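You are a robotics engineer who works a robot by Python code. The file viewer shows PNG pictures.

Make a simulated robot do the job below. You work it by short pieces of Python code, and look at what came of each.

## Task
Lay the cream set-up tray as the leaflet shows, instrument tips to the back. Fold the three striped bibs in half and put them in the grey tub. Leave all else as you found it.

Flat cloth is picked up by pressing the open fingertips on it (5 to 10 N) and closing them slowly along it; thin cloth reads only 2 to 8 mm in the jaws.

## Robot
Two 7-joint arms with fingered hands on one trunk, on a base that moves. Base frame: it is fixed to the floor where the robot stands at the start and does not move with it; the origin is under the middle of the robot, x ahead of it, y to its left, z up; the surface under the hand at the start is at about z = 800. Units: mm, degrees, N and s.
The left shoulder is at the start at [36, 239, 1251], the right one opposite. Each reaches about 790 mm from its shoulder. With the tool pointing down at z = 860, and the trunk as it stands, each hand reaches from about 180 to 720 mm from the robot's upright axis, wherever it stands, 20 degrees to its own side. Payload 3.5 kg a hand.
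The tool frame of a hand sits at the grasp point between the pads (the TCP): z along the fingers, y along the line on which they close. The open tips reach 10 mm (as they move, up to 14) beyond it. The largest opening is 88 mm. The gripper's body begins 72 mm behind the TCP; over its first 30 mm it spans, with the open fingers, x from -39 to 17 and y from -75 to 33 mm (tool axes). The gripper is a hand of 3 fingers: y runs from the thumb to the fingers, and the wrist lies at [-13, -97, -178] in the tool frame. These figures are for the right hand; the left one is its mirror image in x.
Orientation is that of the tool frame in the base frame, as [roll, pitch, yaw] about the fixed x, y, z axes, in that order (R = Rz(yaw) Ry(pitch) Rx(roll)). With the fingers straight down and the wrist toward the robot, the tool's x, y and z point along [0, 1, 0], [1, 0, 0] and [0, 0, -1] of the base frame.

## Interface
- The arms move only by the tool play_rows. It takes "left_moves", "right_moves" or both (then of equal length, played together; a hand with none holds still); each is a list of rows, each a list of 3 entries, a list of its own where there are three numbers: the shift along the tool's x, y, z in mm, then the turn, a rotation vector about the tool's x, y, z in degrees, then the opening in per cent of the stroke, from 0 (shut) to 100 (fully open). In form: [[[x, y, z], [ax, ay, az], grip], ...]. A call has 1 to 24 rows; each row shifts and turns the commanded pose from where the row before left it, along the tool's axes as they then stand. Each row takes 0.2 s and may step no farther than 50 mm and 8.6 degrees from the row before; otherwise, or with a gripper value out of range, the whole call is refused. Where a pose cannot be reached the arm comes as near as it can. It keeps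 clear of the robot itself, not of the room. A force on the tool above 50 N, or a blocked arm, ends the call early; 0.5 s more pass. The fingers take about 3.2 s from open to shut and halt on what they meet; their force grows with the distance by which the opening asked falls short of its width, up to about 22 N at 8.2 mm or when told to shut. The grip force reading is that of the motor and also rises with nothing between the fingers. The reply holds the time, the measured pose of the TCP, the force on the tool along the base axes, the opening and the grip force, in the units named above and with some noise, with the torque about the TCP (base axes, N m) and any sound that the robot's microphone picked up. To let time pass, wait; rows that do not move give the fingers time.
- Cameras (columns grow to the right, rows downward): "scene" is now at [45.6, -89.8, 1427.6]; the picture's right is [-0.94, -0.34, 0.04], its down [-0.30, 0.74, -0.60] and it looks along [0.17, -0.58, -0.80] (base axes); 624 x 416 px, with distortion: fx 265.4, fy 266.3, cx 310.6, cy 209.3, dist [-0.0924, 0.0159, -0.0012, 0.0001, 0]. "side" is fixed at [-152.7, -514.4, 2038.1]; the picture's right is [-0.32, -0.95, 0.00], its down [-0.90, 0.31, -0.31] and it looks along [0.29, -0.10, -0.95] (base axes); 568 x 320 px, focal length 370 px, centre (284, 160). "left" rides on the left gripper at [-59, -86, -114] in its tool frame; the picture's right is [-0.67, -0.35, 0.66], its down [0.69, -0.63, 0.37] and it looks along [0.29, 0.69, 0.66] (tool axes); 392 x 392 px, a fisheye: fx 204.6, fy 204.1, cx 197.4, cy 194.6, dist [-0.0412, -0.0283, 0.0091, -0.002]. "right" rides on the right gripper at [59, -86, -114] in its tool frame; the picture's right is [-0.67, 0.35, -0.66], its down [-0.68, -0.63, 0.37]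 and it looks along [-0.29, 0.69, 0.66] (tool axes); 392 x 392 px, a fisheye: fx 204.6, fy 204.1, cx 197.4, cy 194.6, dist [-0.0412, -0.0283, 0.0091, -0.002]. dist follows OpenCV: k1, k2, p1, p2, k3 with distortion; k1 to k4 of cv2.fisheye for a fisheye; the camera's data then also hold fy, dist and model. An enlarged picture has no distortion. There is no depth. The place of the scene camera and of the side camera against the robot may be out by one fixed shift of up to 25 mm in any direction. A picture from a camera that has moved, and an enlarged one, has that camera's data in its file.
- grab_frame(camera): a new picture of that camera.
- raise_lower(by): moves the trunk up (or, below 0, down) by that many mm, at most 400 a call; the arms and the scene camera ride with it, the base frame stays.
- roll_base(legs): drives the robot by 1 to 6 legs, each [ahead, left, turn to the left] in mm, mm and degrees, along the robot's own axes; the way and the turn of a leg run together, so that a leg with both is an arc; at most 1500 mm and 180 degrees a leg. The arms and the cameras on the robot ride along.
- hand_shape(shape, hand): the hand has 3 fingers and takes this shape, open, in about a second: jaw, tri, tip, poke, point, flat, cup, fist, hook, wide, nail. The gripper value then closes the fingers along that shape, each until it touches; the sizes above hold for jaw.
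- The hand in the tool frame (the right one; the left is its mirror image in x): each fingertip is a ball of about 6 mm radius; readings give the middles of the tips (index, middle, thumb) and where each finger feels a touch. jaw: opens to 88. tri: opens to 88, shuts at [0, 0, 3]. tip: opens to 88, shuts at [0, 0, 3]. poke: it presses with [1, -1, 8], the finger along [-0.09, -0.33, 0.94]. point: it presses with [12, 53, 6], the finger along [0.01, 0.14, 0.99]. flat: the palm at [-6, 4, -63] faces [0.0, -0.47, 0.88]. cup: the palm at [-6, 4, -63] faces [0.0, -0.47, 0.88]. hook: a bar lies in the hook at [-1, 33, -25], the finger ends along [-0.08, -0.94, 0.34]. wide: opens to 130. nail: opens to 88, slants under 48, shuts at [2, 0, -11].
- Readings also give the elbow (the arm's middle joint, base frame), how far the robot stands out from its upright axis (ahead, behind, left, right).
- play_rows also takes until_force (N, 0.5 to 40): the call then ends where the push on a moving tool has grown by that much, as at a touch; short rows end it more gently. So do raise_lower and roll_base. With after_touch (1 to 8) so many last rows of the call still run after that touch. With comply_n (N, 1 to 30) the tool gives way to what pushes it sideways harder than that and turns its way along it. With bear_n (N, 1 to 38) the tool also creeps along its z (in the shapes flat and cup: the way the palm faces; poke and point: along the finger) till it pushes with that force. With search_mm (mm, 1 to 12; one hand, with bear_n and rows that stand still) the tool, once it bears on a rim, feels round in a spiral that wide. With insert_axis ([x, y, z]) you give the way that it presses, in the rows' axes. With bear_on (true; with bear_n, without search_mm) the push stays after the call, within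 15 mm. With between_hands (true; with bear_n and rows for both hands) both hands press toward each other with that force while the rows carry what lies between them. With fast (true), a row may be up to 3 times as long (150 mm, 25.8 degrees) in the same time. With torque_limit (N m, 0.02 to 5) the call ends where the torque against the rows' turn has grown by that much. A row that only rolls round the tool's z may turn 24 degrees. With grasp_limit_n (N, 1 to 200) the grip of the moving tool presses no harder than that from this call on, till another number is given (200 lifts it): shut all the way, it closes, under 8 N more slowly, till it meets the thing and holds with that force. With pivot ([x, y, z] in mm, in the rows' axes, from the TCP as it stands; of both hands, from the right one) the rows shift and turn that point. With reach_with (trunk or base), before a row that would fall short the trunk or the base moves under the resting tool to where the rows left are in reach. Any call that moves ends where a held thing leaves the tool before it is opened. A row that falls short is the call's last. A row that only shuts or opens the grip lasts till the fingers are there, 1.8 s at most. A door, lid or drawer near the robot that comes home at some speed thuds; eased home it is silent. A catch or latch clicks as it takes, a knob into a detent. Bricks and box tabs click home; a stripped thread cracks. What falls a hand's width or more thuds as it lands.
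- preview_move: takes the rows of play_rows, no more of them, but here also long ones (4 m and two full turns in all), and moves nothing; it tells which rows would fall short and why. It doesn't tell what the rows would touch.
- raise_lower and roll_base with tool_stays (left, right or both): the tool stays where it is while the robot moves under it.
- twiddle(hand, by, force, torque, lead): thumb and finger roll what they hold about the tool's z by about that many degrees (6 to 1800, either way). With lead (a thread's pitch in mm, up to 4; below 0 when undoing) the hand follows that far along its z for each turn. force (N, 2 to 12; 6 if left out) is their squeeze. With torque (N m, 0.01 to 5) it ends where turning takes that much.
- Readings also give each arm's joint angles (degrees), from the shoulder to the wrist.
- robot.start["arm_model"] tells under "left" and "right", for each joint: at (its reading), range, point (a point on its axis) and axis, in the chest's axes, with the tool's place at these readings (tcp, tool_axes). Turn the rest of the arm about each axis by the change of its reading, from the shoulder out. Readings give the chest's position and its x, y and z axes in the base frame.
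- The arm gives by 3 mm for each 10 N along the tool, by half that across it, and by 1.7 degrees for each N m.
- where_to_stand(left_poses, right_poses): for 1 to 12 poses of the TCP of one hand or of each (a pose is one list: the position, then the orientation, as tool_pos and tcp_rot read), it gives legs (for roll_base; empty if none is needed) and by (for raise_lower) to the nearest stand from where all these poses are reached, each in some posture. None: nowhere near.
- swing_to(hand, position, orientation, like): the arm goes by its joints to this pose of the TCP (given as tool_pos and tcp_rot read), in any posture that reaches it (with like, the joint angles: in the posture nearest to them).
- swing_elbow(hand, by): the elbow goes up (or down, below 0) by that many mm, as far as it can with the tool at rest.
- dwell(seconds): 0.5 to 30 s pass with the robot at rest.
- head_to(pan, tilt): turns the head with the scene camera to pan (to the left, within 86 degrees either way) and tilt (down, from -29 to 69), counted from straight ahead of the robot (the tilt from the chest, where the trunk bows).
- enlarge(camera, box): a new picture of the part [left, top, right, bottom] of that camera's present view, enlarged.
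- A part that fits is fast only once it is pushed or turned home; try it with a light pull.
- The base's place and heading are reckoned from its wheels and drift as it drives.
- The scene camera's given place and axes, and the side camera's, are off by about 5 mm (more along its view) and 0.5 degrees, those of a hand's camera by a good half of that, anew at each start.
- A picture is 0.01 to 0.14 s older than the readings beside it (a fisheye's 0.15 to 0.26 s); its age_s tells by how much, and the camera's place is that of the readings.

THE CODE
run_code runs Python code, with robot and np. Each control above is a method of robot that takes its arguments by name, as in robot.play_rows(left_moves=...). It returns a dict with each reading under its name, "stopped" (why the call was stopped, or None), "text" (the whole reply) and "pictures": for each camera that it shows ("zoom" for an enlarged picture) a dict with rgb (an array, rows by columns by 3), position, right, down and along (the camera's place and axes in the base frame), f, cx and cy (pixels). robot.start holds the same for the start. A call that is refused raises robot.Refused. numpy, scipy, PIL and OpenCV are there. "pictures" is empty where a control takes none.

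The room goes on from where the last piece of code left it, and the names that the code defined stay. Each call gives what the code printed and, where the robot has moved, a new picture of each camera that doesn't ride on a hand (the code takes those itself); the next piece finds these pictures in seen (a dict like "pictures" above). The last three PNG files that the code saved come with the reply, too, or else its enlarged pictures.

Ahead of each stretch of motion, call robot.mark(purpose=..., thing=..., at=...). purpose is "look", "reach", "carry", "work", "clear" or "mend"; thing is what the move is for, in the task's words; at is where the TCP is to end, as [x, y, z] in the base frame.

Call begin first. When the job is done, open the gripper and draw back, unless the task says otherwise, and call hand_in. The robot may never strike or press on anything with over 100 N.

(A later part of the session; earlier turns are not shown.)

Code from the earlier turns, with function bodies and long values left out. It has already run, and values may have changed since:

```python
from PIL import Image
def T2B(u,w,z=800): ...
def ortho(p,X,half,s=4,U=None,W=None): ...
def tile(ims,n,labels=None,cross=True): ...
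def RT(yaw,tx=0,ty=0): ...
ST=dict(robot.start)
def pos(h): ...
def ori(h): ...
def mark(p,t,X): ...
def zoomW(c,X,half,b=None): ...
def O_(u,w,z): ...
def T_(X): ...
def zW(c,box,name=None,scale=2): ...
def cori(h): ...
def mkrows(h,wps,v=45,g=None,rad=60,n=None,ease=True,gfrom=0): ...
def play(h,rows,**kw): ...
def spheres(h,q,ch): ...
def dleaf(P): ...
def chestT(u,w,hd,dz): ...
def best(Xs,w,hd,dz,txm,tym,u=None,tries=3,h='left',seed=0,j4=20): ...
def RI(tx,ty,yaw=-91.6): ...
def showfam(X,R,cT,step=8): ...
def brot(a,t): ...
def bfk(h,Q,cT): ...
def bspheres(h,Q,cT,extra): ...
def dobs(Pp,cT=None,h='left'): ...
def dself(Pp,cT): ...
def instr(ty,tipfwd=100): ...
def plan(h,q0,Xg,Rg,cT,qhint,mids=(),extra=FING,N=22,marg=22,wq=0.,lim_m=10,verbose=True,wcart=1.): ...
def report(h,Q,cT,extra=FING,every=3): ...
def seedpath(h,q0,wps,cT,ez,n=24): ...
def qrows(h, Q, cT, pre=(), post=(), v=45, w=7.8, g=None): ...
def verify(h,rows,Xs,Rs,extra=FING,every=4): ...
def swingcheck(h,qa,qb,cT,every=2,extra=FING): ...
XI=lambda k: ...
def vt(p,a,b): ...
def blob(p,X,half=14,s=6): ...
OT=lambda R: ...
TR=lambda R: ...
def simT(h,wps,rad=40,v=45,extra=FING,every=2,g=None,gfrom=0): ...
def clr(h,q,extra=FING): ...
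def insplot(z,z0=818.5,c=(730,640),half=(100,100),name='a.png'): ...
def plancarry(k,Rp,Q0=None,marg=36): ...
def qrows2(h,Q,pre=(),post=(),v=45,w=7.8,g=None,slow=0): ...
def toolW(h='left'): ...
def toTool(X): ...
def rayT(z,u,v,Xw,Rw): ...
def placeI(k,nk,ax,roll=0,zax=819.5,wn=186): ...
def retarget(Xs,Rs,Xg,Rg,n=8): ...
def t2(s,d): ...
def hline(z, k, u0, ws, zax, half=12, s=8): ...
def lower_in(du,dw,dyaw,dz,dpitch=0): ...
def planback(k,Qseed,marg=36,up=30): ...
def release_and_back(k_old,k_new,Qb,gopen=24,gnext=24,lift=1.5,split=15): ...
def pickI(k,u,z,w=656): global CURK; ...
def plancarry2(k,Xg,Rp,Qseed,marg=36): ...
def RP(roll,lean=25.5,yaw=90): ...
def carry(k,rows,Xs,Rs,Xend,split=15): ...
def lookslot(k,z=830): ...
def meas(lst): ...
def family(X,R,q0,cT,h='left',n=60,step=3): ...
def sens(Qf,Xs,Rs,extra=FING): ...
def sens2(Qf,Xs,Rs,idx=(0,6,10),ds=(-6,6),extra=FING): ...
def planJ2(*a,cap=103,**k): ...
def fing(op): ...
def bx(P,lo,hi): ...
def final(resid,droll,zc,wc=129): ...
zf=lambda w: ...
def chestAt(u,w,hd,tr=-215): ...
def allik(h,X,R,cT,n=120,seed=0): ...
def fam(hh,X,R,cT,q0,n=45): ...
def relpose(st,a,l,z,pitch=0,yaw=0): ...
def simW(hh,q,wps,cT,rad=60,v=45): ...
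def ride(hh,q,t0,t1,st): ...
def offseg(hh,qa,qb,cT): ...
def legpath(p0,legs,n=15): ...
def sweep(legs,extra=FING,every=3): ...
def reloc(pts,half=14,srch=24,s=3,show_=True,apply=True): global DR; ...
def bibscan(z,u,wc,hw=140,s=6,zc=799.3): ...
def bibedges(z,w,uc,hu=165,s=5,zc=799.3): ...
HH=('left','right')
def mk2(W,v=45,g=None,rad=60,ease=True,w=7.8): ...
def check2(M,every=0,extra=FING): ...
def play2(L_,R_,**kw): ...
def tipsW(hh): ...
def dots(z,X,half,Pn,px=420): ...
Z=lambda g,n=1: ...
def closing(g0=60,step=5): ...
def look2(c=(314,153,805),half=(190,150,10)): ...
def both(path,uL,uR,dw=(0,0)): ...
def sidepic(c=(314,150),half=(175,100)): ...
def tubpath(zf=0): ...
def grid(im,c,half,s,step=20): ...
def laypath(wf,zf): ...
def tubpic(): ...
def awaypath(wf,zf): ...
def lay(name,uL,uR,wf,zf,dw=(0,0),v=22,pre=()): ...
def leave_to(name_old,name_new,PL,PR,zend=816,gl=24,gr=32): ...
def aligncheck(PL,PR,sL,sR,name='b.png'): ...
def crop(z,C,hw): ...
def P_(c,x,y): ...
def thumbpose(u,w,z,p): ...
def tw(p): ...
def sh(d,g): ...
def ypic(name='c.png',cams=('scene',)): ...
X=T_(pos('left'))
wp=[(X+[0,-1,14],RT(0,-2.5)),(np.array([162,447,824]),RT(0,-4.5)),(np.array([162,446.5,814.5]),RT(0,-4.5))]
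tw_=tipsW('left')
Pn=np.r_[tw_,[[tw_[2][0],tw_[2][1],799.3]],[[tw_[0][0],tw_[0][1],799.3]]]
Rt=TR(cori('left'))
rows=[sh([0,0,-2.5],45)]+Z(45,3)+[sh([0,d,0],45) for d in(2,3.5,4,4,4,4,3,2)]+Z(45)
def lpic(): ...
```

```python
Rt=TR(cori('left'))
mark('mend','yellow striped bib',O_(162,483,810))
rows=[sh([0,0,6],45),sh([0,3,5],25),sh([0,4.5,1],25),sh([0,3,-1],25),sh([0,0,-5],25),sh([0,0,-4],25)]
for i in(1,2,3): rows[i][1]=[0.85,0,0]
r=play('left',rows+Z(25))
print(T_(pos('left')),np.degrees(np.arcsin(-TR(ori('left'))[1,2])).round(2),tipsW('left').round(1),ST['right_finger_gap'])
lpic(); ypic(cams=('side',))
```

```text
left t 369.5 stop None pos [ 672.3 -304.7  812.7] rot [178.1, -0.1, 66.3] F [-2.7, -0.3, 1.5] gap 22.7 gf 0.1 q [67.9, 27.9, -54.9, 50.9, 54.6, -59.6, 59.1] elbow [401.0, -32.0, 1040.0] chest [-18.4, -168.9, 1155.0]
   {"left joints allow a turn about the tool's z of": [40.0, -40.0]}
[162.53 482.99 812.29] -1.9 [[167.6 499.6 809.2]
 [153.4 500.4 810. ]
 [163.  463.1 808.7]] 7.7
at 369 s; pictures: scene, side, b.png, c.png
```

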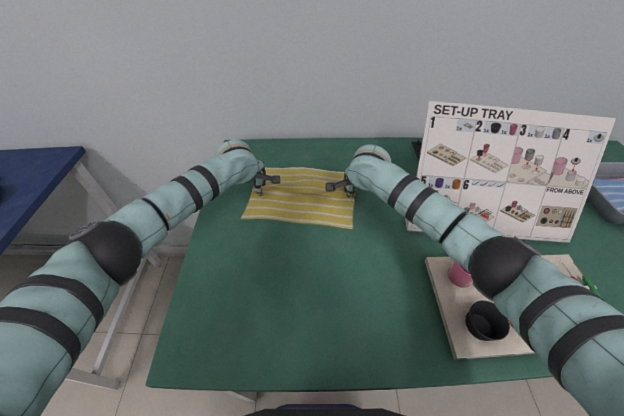

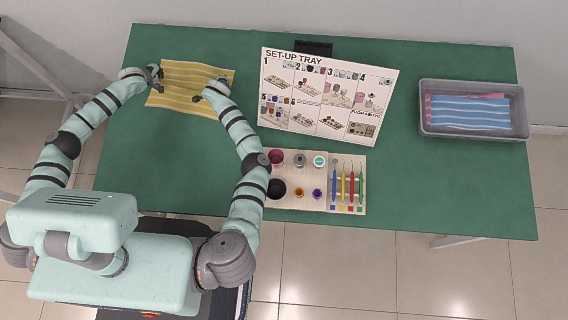

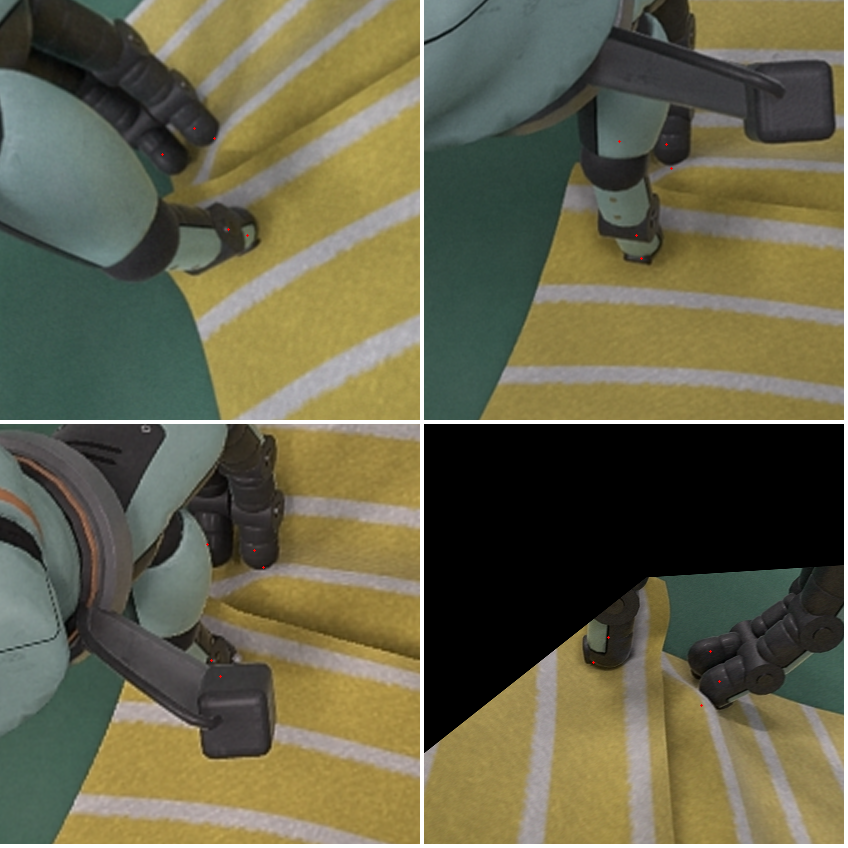

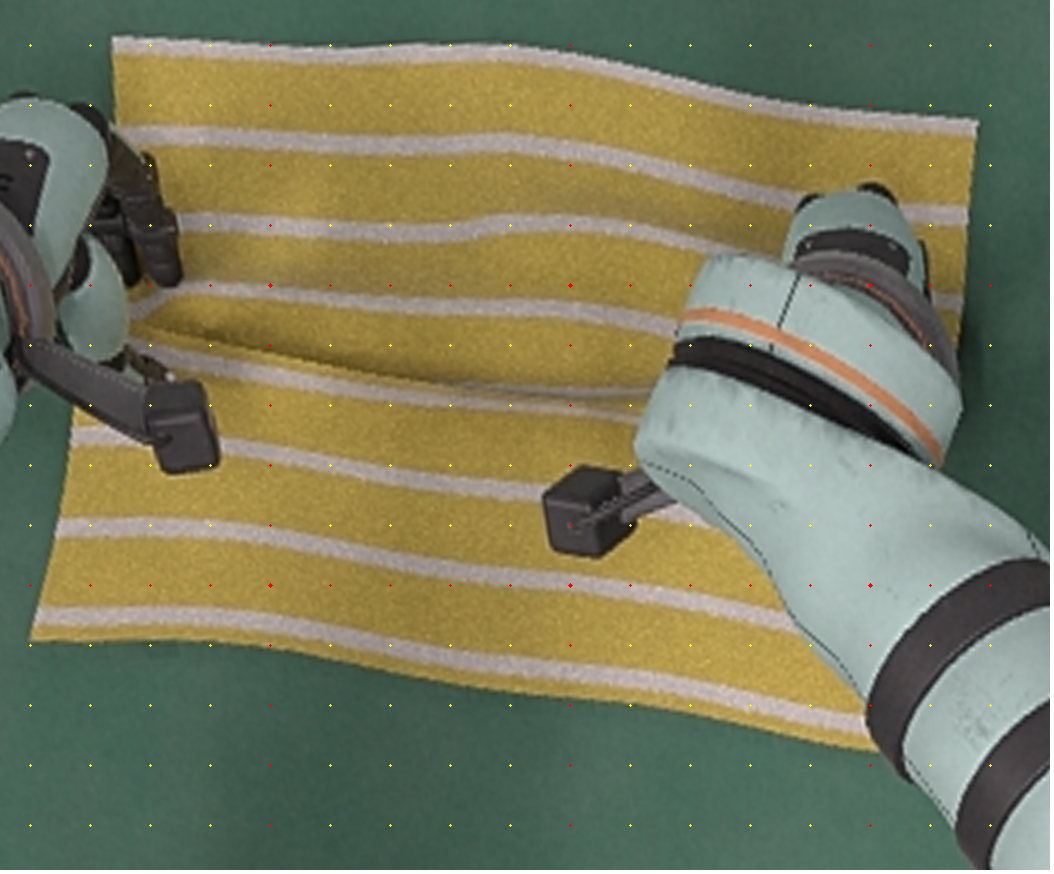

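```python
Rt=TR(cori('left'))
rows=[sh([0,0,0],25),sh([0,0,0],25),sh([0,0,0],25)]; rows[0][1]=[-1.3,0,0]; rows[1][1]=[-1.3,0,0]
rows+=[sh([0,-d,0],g) for d,g in zip((1.5,2.5,3,3,3,3,2.5,1.5),(29,33,37,41,45,49,52,55))]+Z(55)
mark('mend','yellow striped bib',O_(162,463,812))
r=play('left',rows,bear_n=4.5)
print(T_(pos('left')),np.degrees(np.arcsin(-TR(ori('left'))[1,2])).round(2),tipsW('left').round(1),ST['right_finger_gap'])
lpic(); ypic(cams=('side',))
```

```text
left t 372.4 stop None pos [ 652.4 -296.4  812.5] rot [175.8, 0.1, 66.4] F [-1.7, -2.3, 3.6] gap 40.3 gf 8.1 q [63.6, 32.0, -54.7, 62.8, 49.5, -62.7, 67.1] elbow [400.0, -2.0, 1028.0] chest [-19.7, -168.5, 1155.0]
   {"left joints allow a turn about the tool's z of": [60.0, -60.0]}
[162.94 461.43 812.09] -4.2 [[168.1 483.4 810.9]
 [153.3 486.6 811.2]
 [162.8 434.8 807.7]] 7.7
at 373 s; pictures: scene, side, b.png, c.png
```

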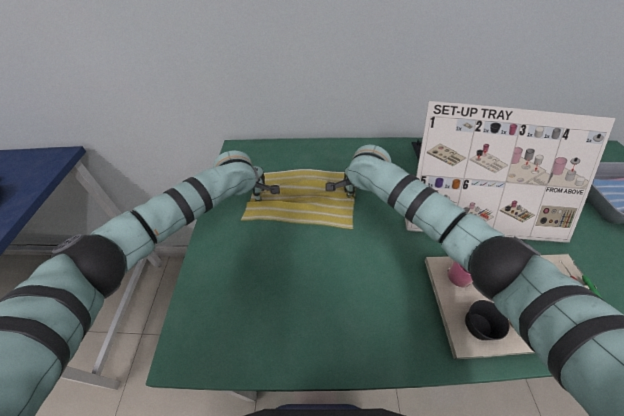

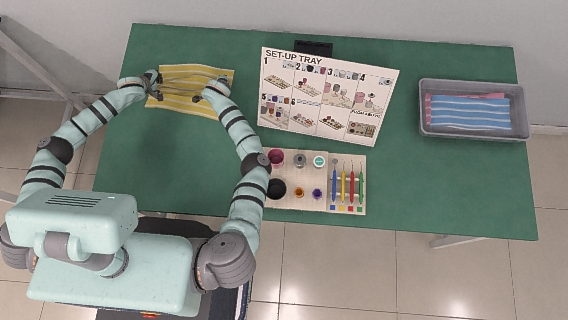

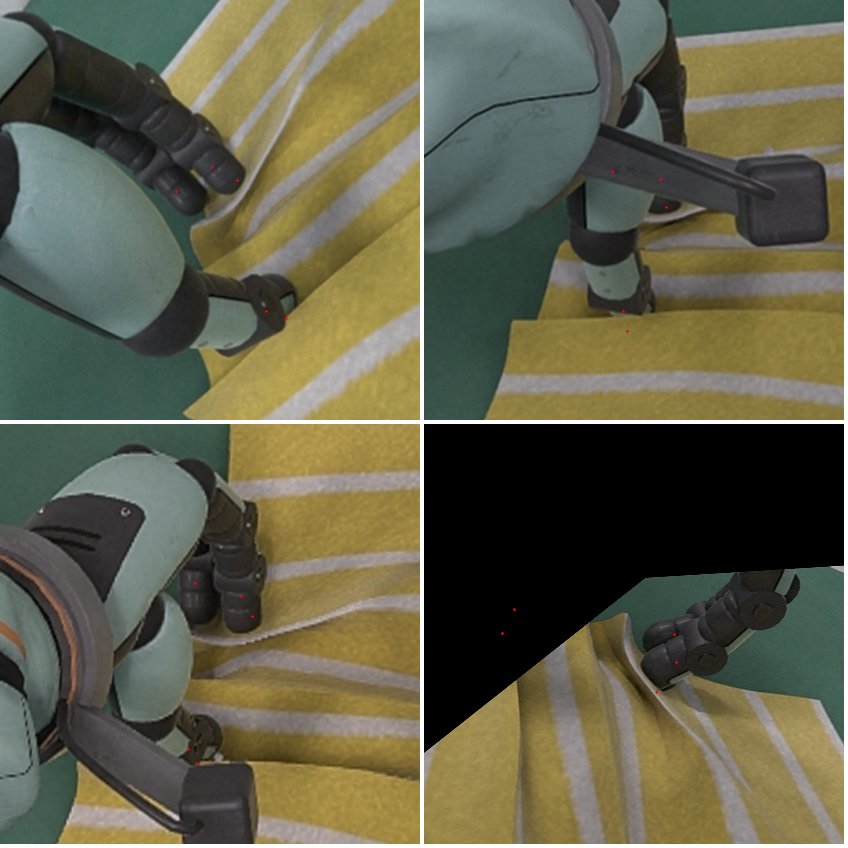

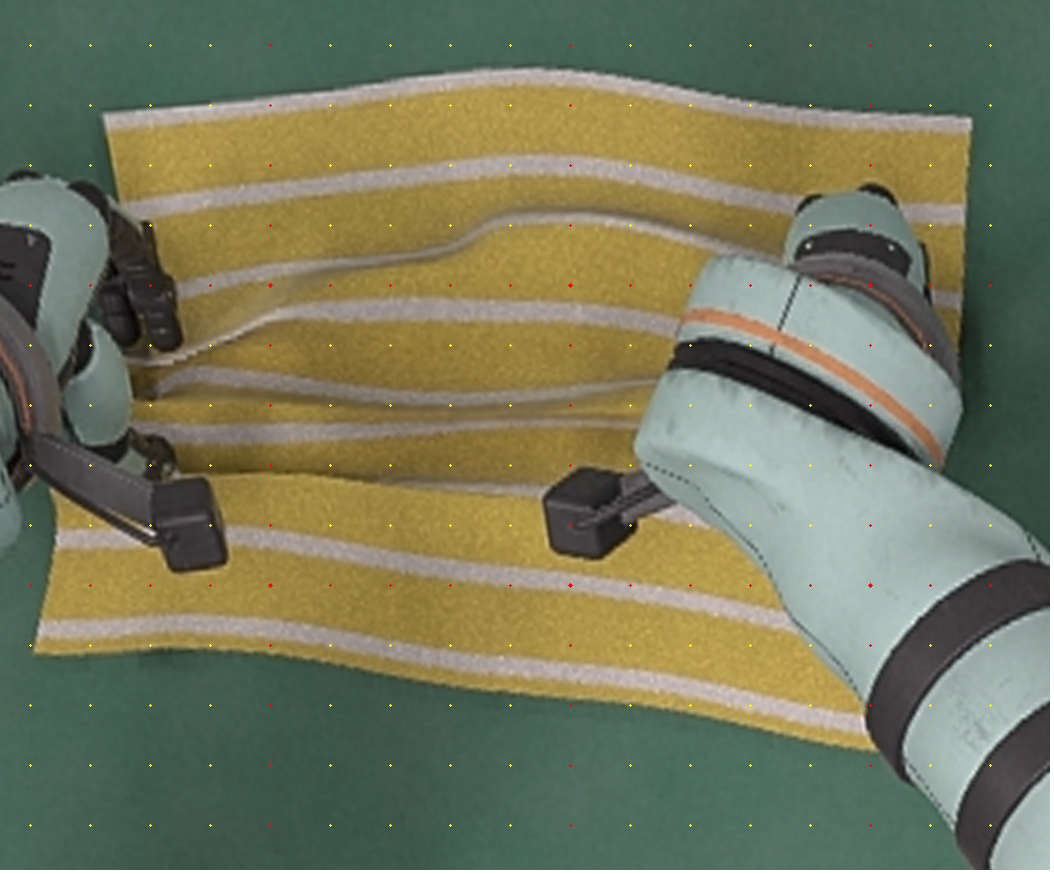

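```python
X=T_(pos('left'))
mark('mend','yellow striped bib',O_(156,328,811))
wp=[(X+[0,0,26],RT(0,-4.5)),(np.array([157,408,838]),RT(0,-6)),(np.array([156,406,814]),RT(0,-6))]
rows,Xs,Rs=mkrows('left',[tw(p) for p in wp],v=13,g=14,rad=10)
for i in(0,1): rows[i][2]=46
print(len(rows),np.round([T_(x) for x in Xs])[:,1:].tolist())
r=play('left',rows+Z(14))
print(T_(pos('left')),tipsW('left').round(1),ST['right_finger_gap'])
tw_=tipsW('left'); Pn=np.r_[tw_,[[tw_[2][0],tw_[2][1],799.3]],[[tw_[0][0],tw_[0][1],799.3]]]
tile([dots(zoomW(c,T2B(162,430,815),(55,75,12)),(162,430,812),70,Pn) for c in('left','scene','side','right')],2,cross=False).save('b.png')
ypic(cams=('side',))
```

```text
10 [[461.0, 817.0], [461.0, 828.0], [456.0, 837.0], [445.0, 838.0], [434.0, 838.0], [422.0, 838.0], [411.0, 836.0], [407.0, 826.0], [406.0, 818.0], [406.0, 814.0]]
left t 375.2 stop None pos [ 605.7 -267.1  812.5] rot [173.9, 0.0, 66.4] F [-2.5, 0.8, 3.1] gap 11.8 gf 0.1 q [55.0, 39.3, -52.9, 83.7, 44.4, -71.4, 78.4] elbow [390.0, 54.0, 1009.0] chest [-18.7, -168.4, 1155.1]
   {"left joints allow a turn about the tool's z of": [100.0, -100.0]}
[154.91 406.89 812.09] [[159.5 418.7 810.9]
 [145.6 418.9 810.2]
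 [155.2 393.9 808.1]] 7.7
at 375 s; pictures: scene, side, b.png, c.png
```

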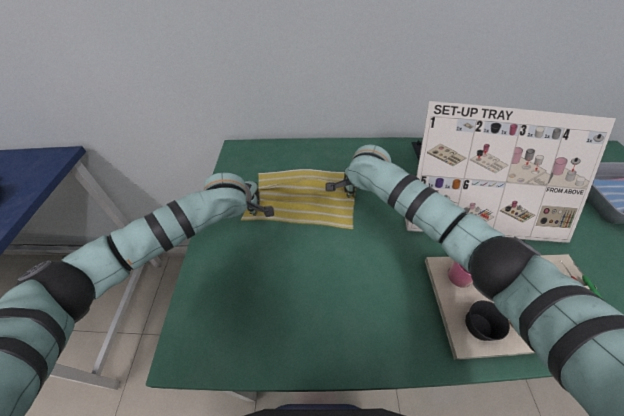

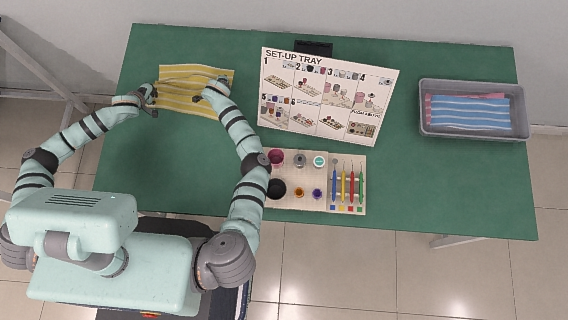

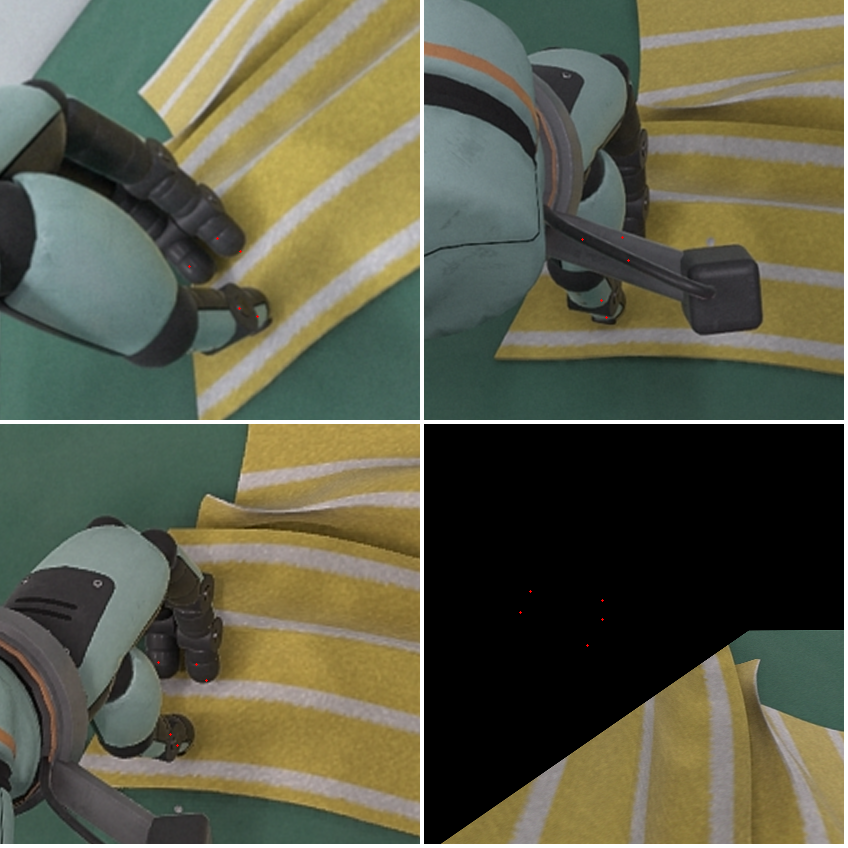

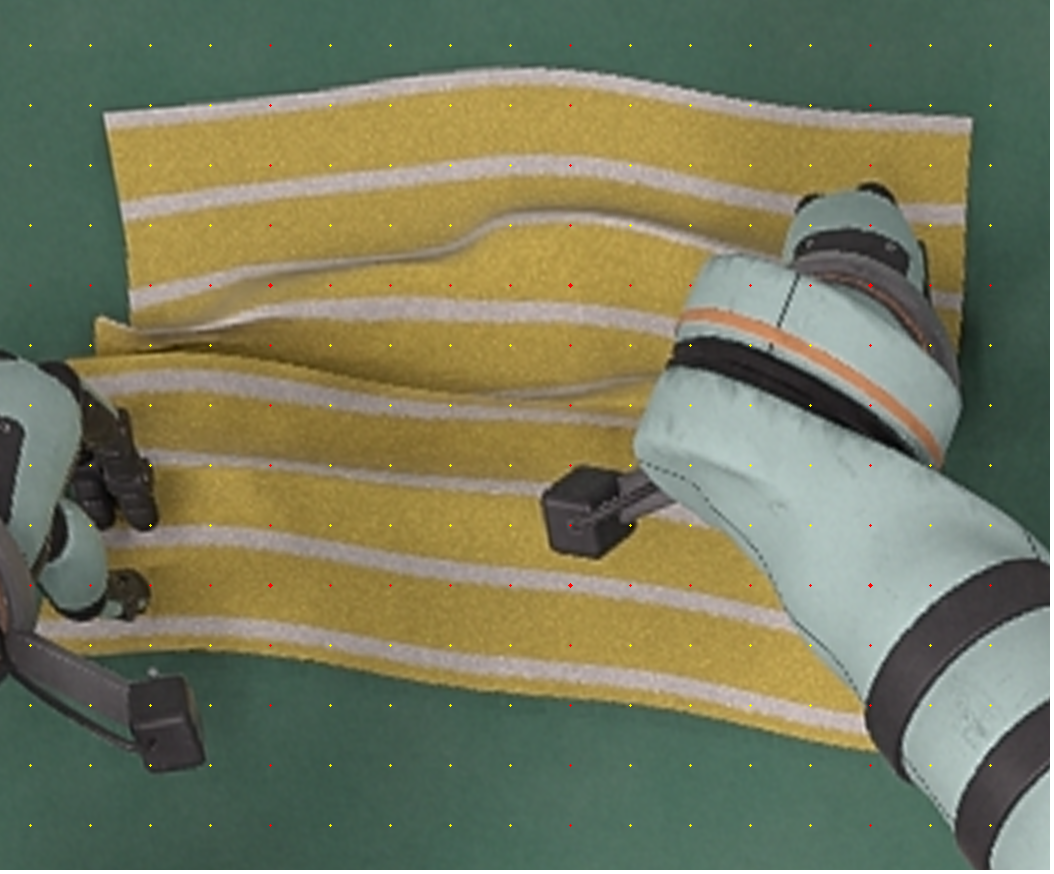

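```python
Rt=TR(cori('left'))
rows=Z(14,1)+[sh([0.05*d,-d,0],14) for d in(3,6,8,9,9,8,6,3)]+Z(14)
r=play('left',rows,bear_n=4.5)
print(T_(pos('left')),tipsW('left').round(1),ST['right_finger_gap'])
tile([dots(zoomW(c,T2B(170,450,810),(55,75,12)),(170,450,808),70,tipsW('left')) for c in('left','scene','side','right')],2,cross=False).save('b.png')
ypic(cams=('side',))
```

```text
left t 377.7 stop None pos [ 559.4 -249.9  811.8] rot [173.7, 0.0, 66.4] F [5.9, -4.3, 10.3] gap 12.2 gf 0.0 q [48.8, 42.6, -51.7, 97.1, 42.5, -79.2, 85.6] elbow [376.0, 85.0, 995.0] chest [-18.6, -168.8, 1155.1]
   {"left joints allow a turn about the tool's z of": [140.0, -110.0]}
[157.79 357.58 811.39] [[162.4 369.4 810.3]
 [148.5 369.6 809.5]
 [158.2 346.5 808.5]] 7.7
at 378 s; pictures: scene, side, b.png, c.png
```

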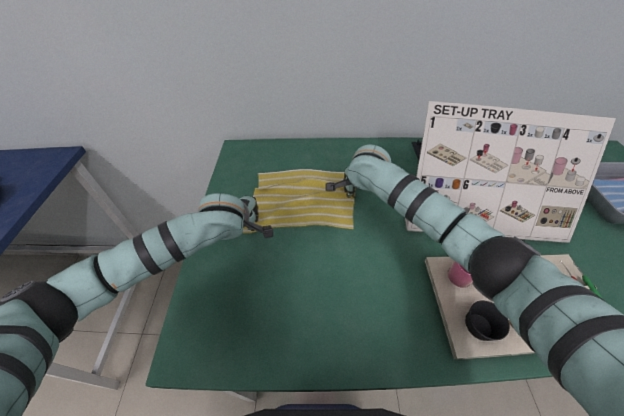

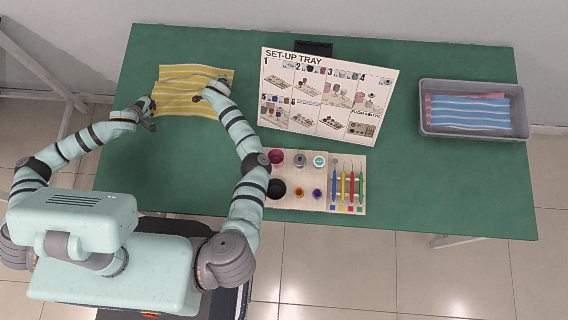

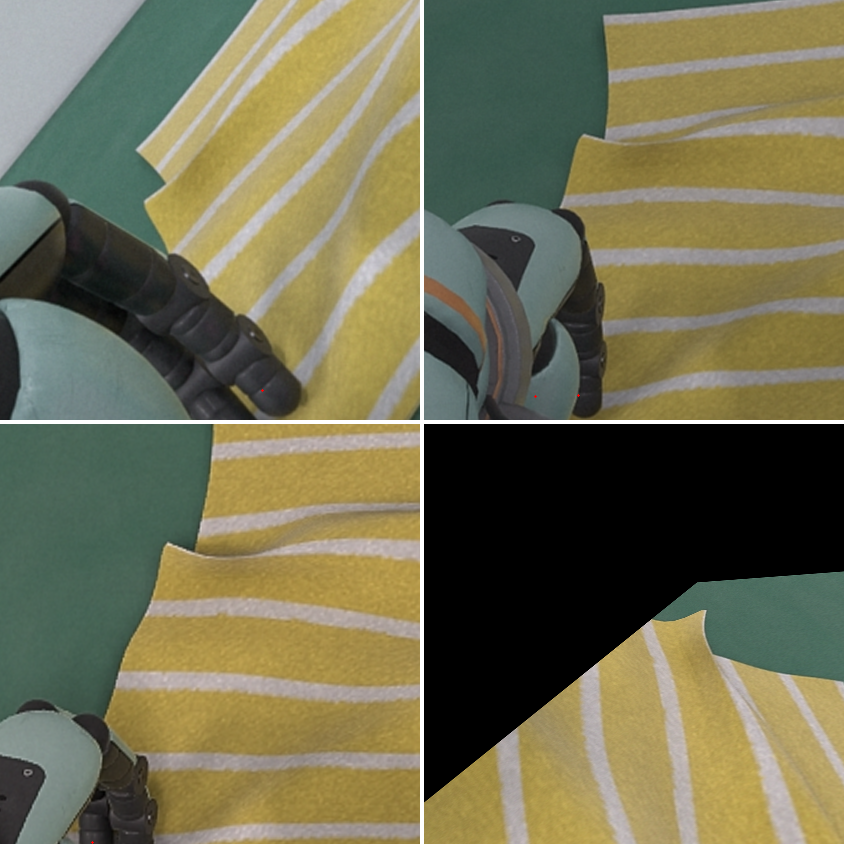

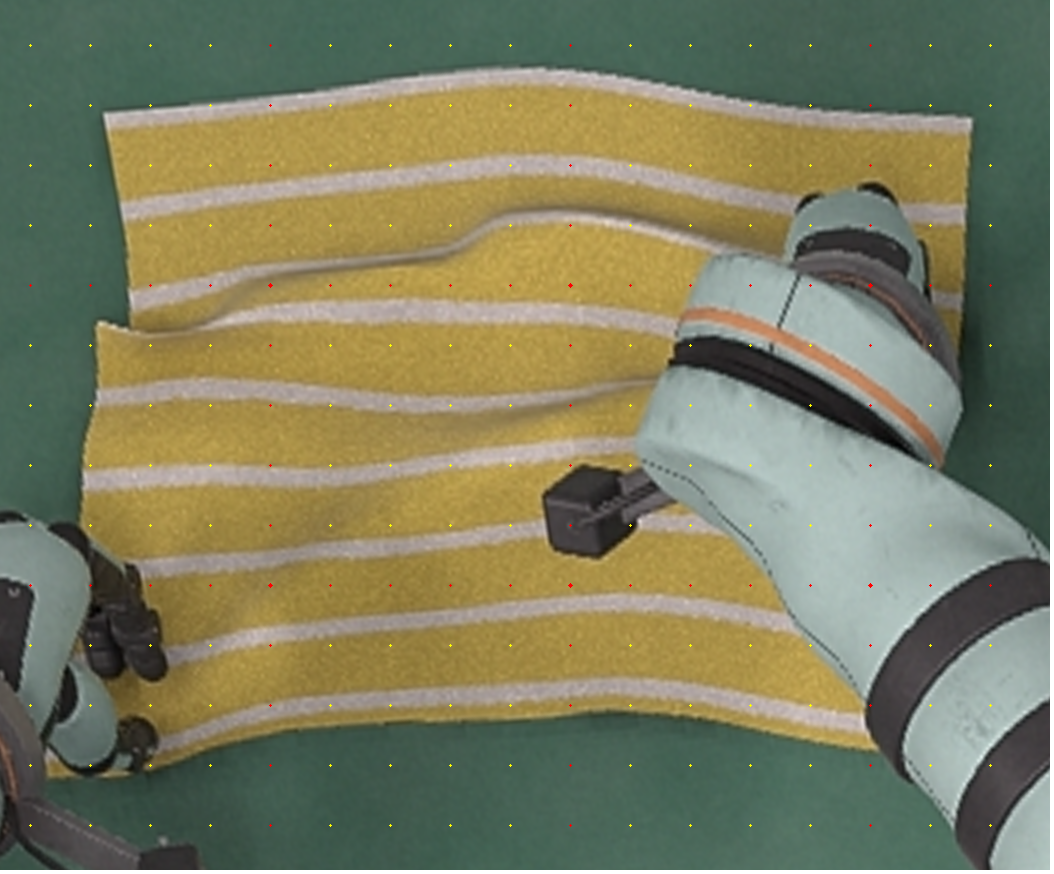

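```python
Rt=TR(cori('left'))
rows=[sh([0.15*d,-d,0],14) for d in(3,6,8,8,7,4)]+Z(14)
r=play('left',rows,bear_n=4)
print(T_(pos('left')),tipsW('left').round(1),ST['right_finger_gap'])
def ypic(name='c.png',cams=('scene',),c=(285,435)):
    ims=[grid(ortho(zoomW(k,T2B(*c,800),(170,145,2)),T2B(*c,799.5),(175,145),3),c,(175,145),3) for k in cams]
    tile(ims,1,cross=False).save(name)
ypic(cams=('side','scene'))
```

```text
left t 379.4 stop None pos [ 523.2 -239.6  812.5] rot [173.7, 0.0, 66.4] F [3.6, -2.8, 6.9] gap 11.8 gf 0.0 q [44.7, 43.8, -51.1, 105.9, 41.6, -85.5, 90.6] elbow [365.0, 101.0, 985.0] chest [-18.4, -168.6, 1155.0]
   {"left joints allow a turn about the tool's z of": [290.0, -100.0]}
[162.93 320.29 812.09] [[167.5 332.1 811. ]
 [153.6 332.4 810.2]
 [163.2 307.1 807.3]] 7.7
at 379 s; pictures: scene, side, c.png
```

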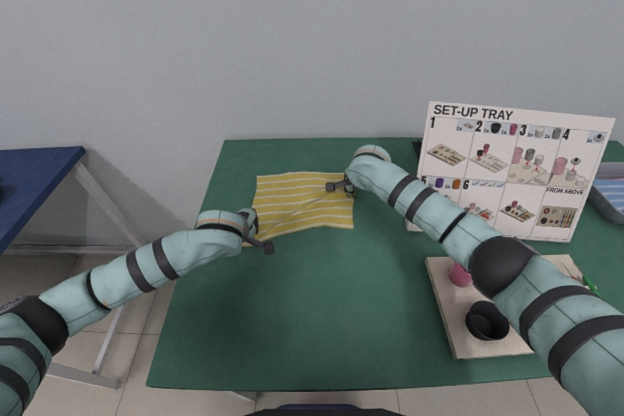

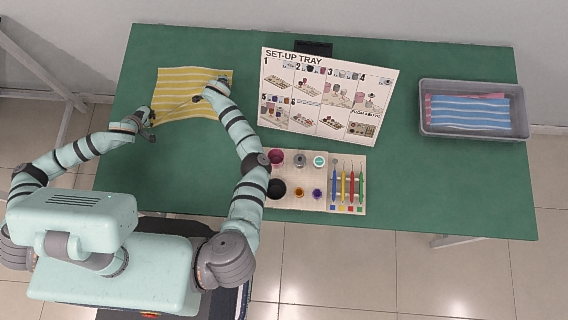

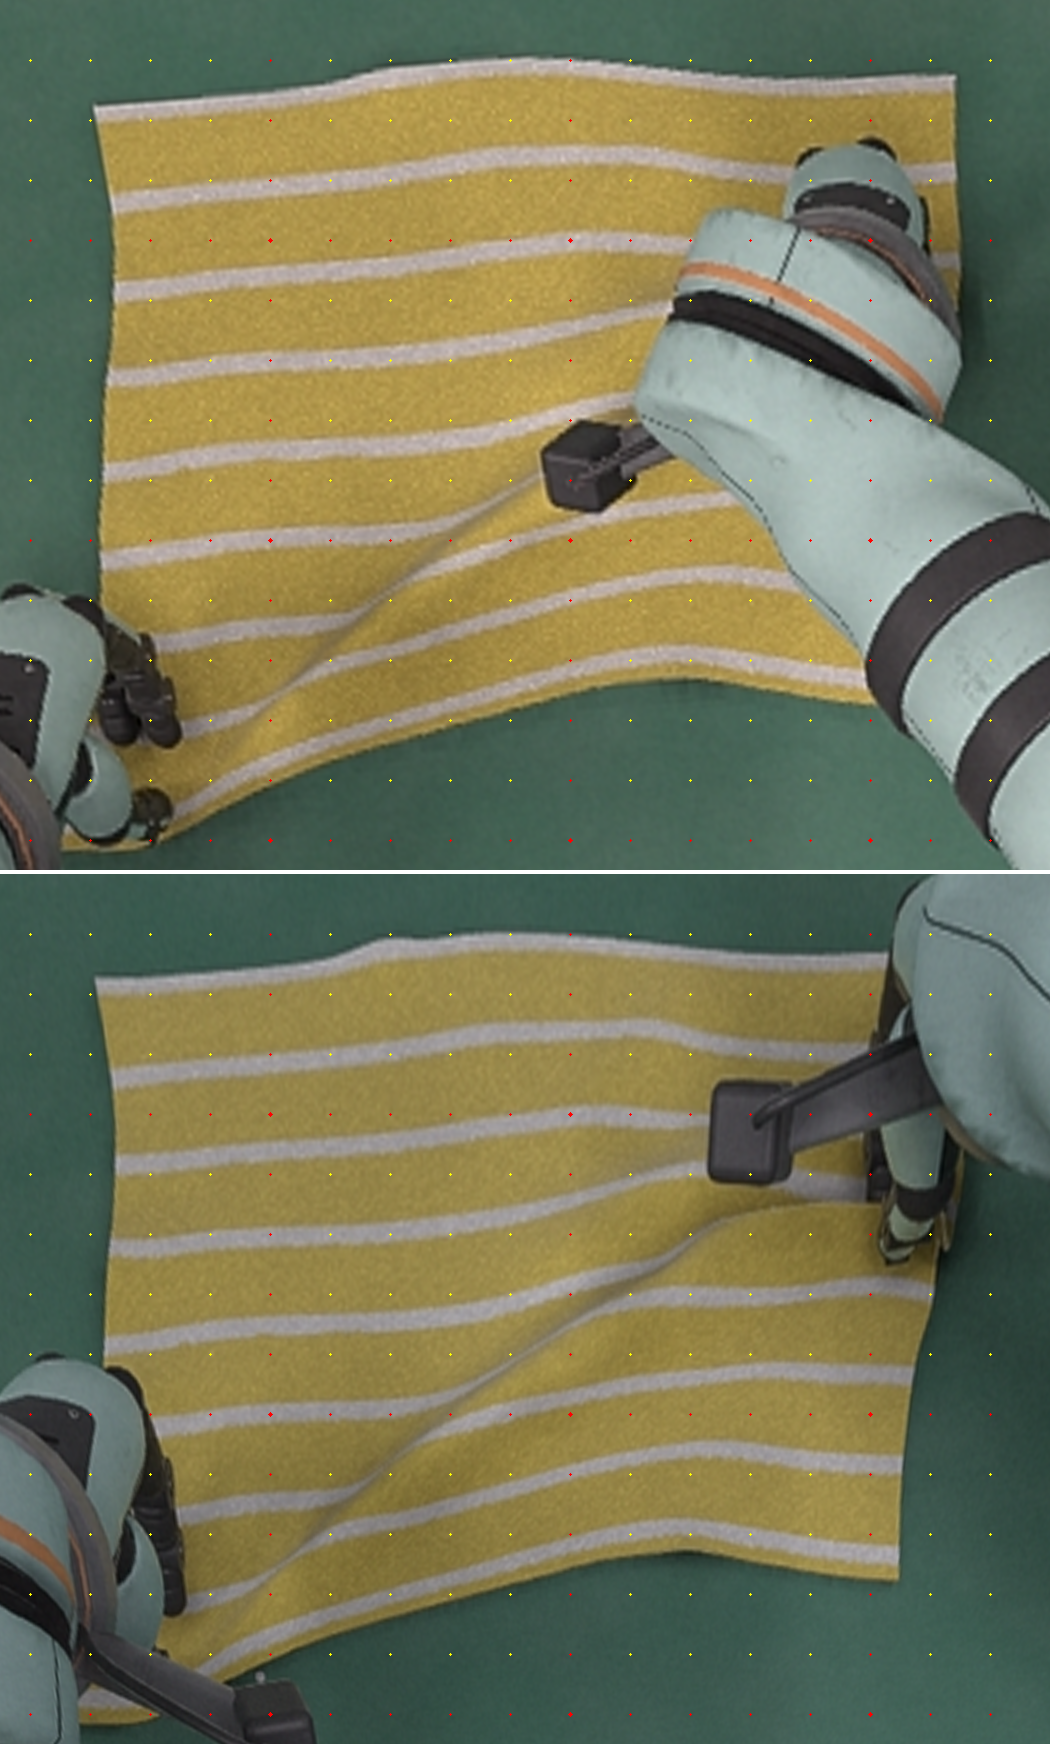

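```python
X=T_(pos('left'))
mark('mend','yellow striped bib',O_(168,430,812))
wp=[(X+[0,3,18],RT(0,-6)),(np.array([168,428,832]),RT(0,-4.3)),(np.array([168,431,817.5]),RT(0,-4.3))]
rows,Xs,Rs=mkrows('left',[tw(p) for p in wp],v=17,g=60,rad=10)
rows[0][2]=14
print(len(rows),np.round([T_(x) for x in Xs])[:,1:].tolist())
r=play('left',rows+Z(60))
print(T_(pos('left')),np.degrees(np.arcsin(-TR(ori('left'))[1,2])).round(2),tipsW('left').round(1),ST['right_finger_gap'])
def lpic(c=(168,435)):
    tw_=tipsW('left'); Pn=np.r_[tw_,[[tw_[2][0],tw_[2][1],799.3]],[[tw_[0][0],tw_[0][1],799.3]]]
    tile([dots(zoomW(k,T2B(*c,815),(45,60,12)),(*c,812),60,Pn) for k in('left','scene','side','right')],2,cross=False).save('b.png')
lpic(); ypic(cams=('side',))
```

```text
10 [[321.0, 819.0], [329.0, 830.0], [345.0, 830.0], [361.0, 831.0], [376.0, 831.0], [392.0, 831.0], [407.0, 832.0], [423.0, 831.0], [430.0, 823.0], [431.0, 817.0]]
left t 381.8 stop None pos [ 621.2 -288.   814.9] rot [175.7, 0.1, 66.3] F [-1.6, -1.0, -0.6] gap 54.1 gf 0.1 q [57.8, 34.3, -50.5, 75.2, 46.8, -71.1, 72.7] elbow [392.0, 24.0, 1009.0] chest [-18.1, -168.7, 1155.0]
   {"left joints allow a turn about the tool's z of": [80.0, -80.0]}
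[167.81 429.49 814.49] -4.3 [[173.  461.6 814.1]
 [158.9 461.3 814.6]
 [168.2 395.8 808.7]] 7.7
at 382 s; pictures: scene, side, b.png, c.png
```

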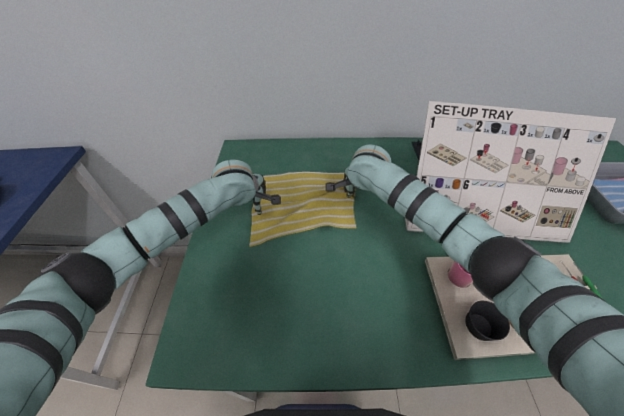

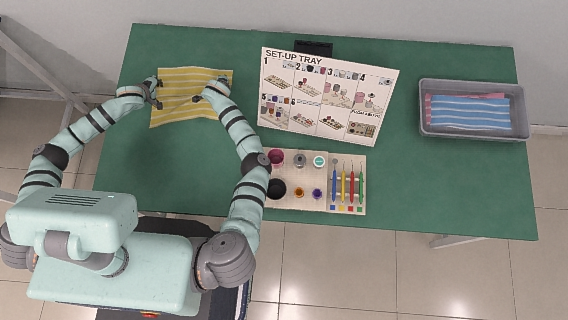

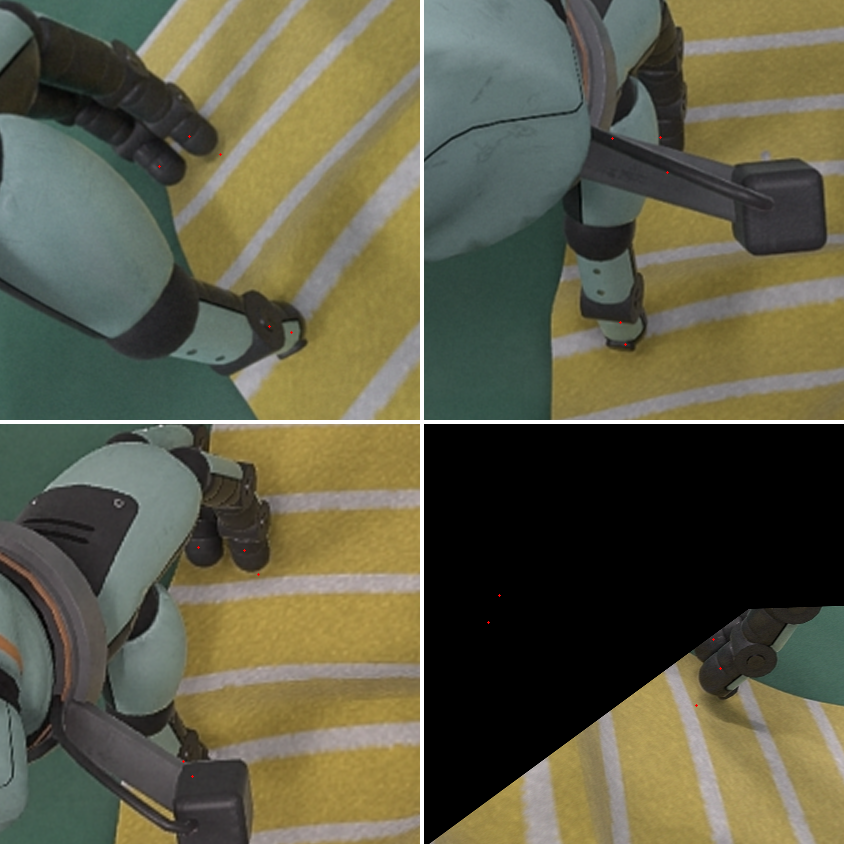

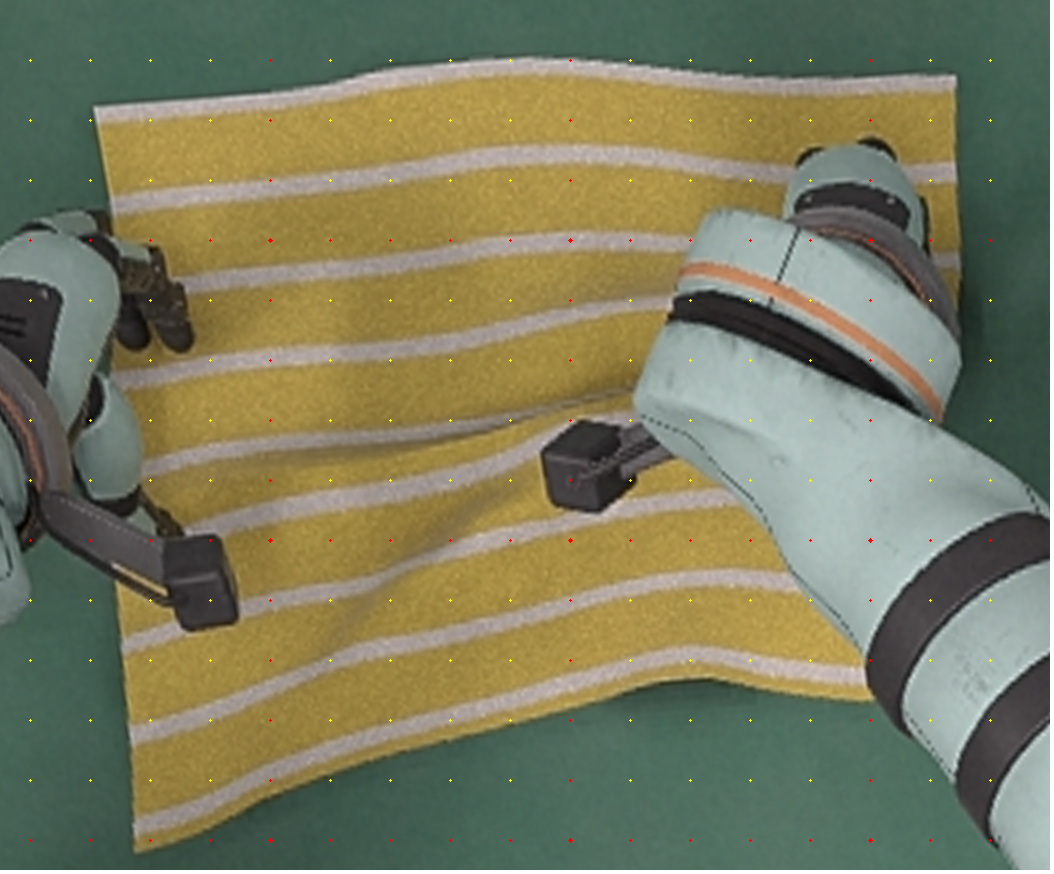

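```python
Rt=TR(cori('left'))
rows=[sh([0,3,1],60),sh([0,3,-1],60),sh([0,0,-1.5],60)]+Z(60,3)+[sh([-0.06*d,d,0],60) for d in(2,3.5,4,4,4,4,4,3.5,2.5,1.5)]+Z(60)
r=play('left',rows,bear_n=5.5)
print(T_(pos('left')),np.degrees(np.arcsin(-TR(ori('left'))[1,2])).round(2),tipsW('left').round(1),ST['right_finger_gap'])
lpic((168,462)); ypic(cams=('side','scene'))
```

```text
left t 385.7 stop None pos [ 657.4 -303.1  812.4] rot [176.0, 0.1, 66.3] F [-2.9, -0.2, 2.7] gap 49.8 gf 0.0 q [63.2, 29.2, -50.6, 59.5, 48.2, -63.1, 63.7] elbow [396.0, -14.0, 1022.0] chest [-18.9, -168.6, 1155.0]
   {"left joints allow a turn about the tool's z of": [60.0, -50.0]}
[167.06 468.7  811.99] -4.0 [[172.3 500.8 811.4]
 [158.2 500.5 811.9]
 [167.1 439.  808.1]] 7.7
at 386 s; pictures: scene, side, b.png, c.png
```

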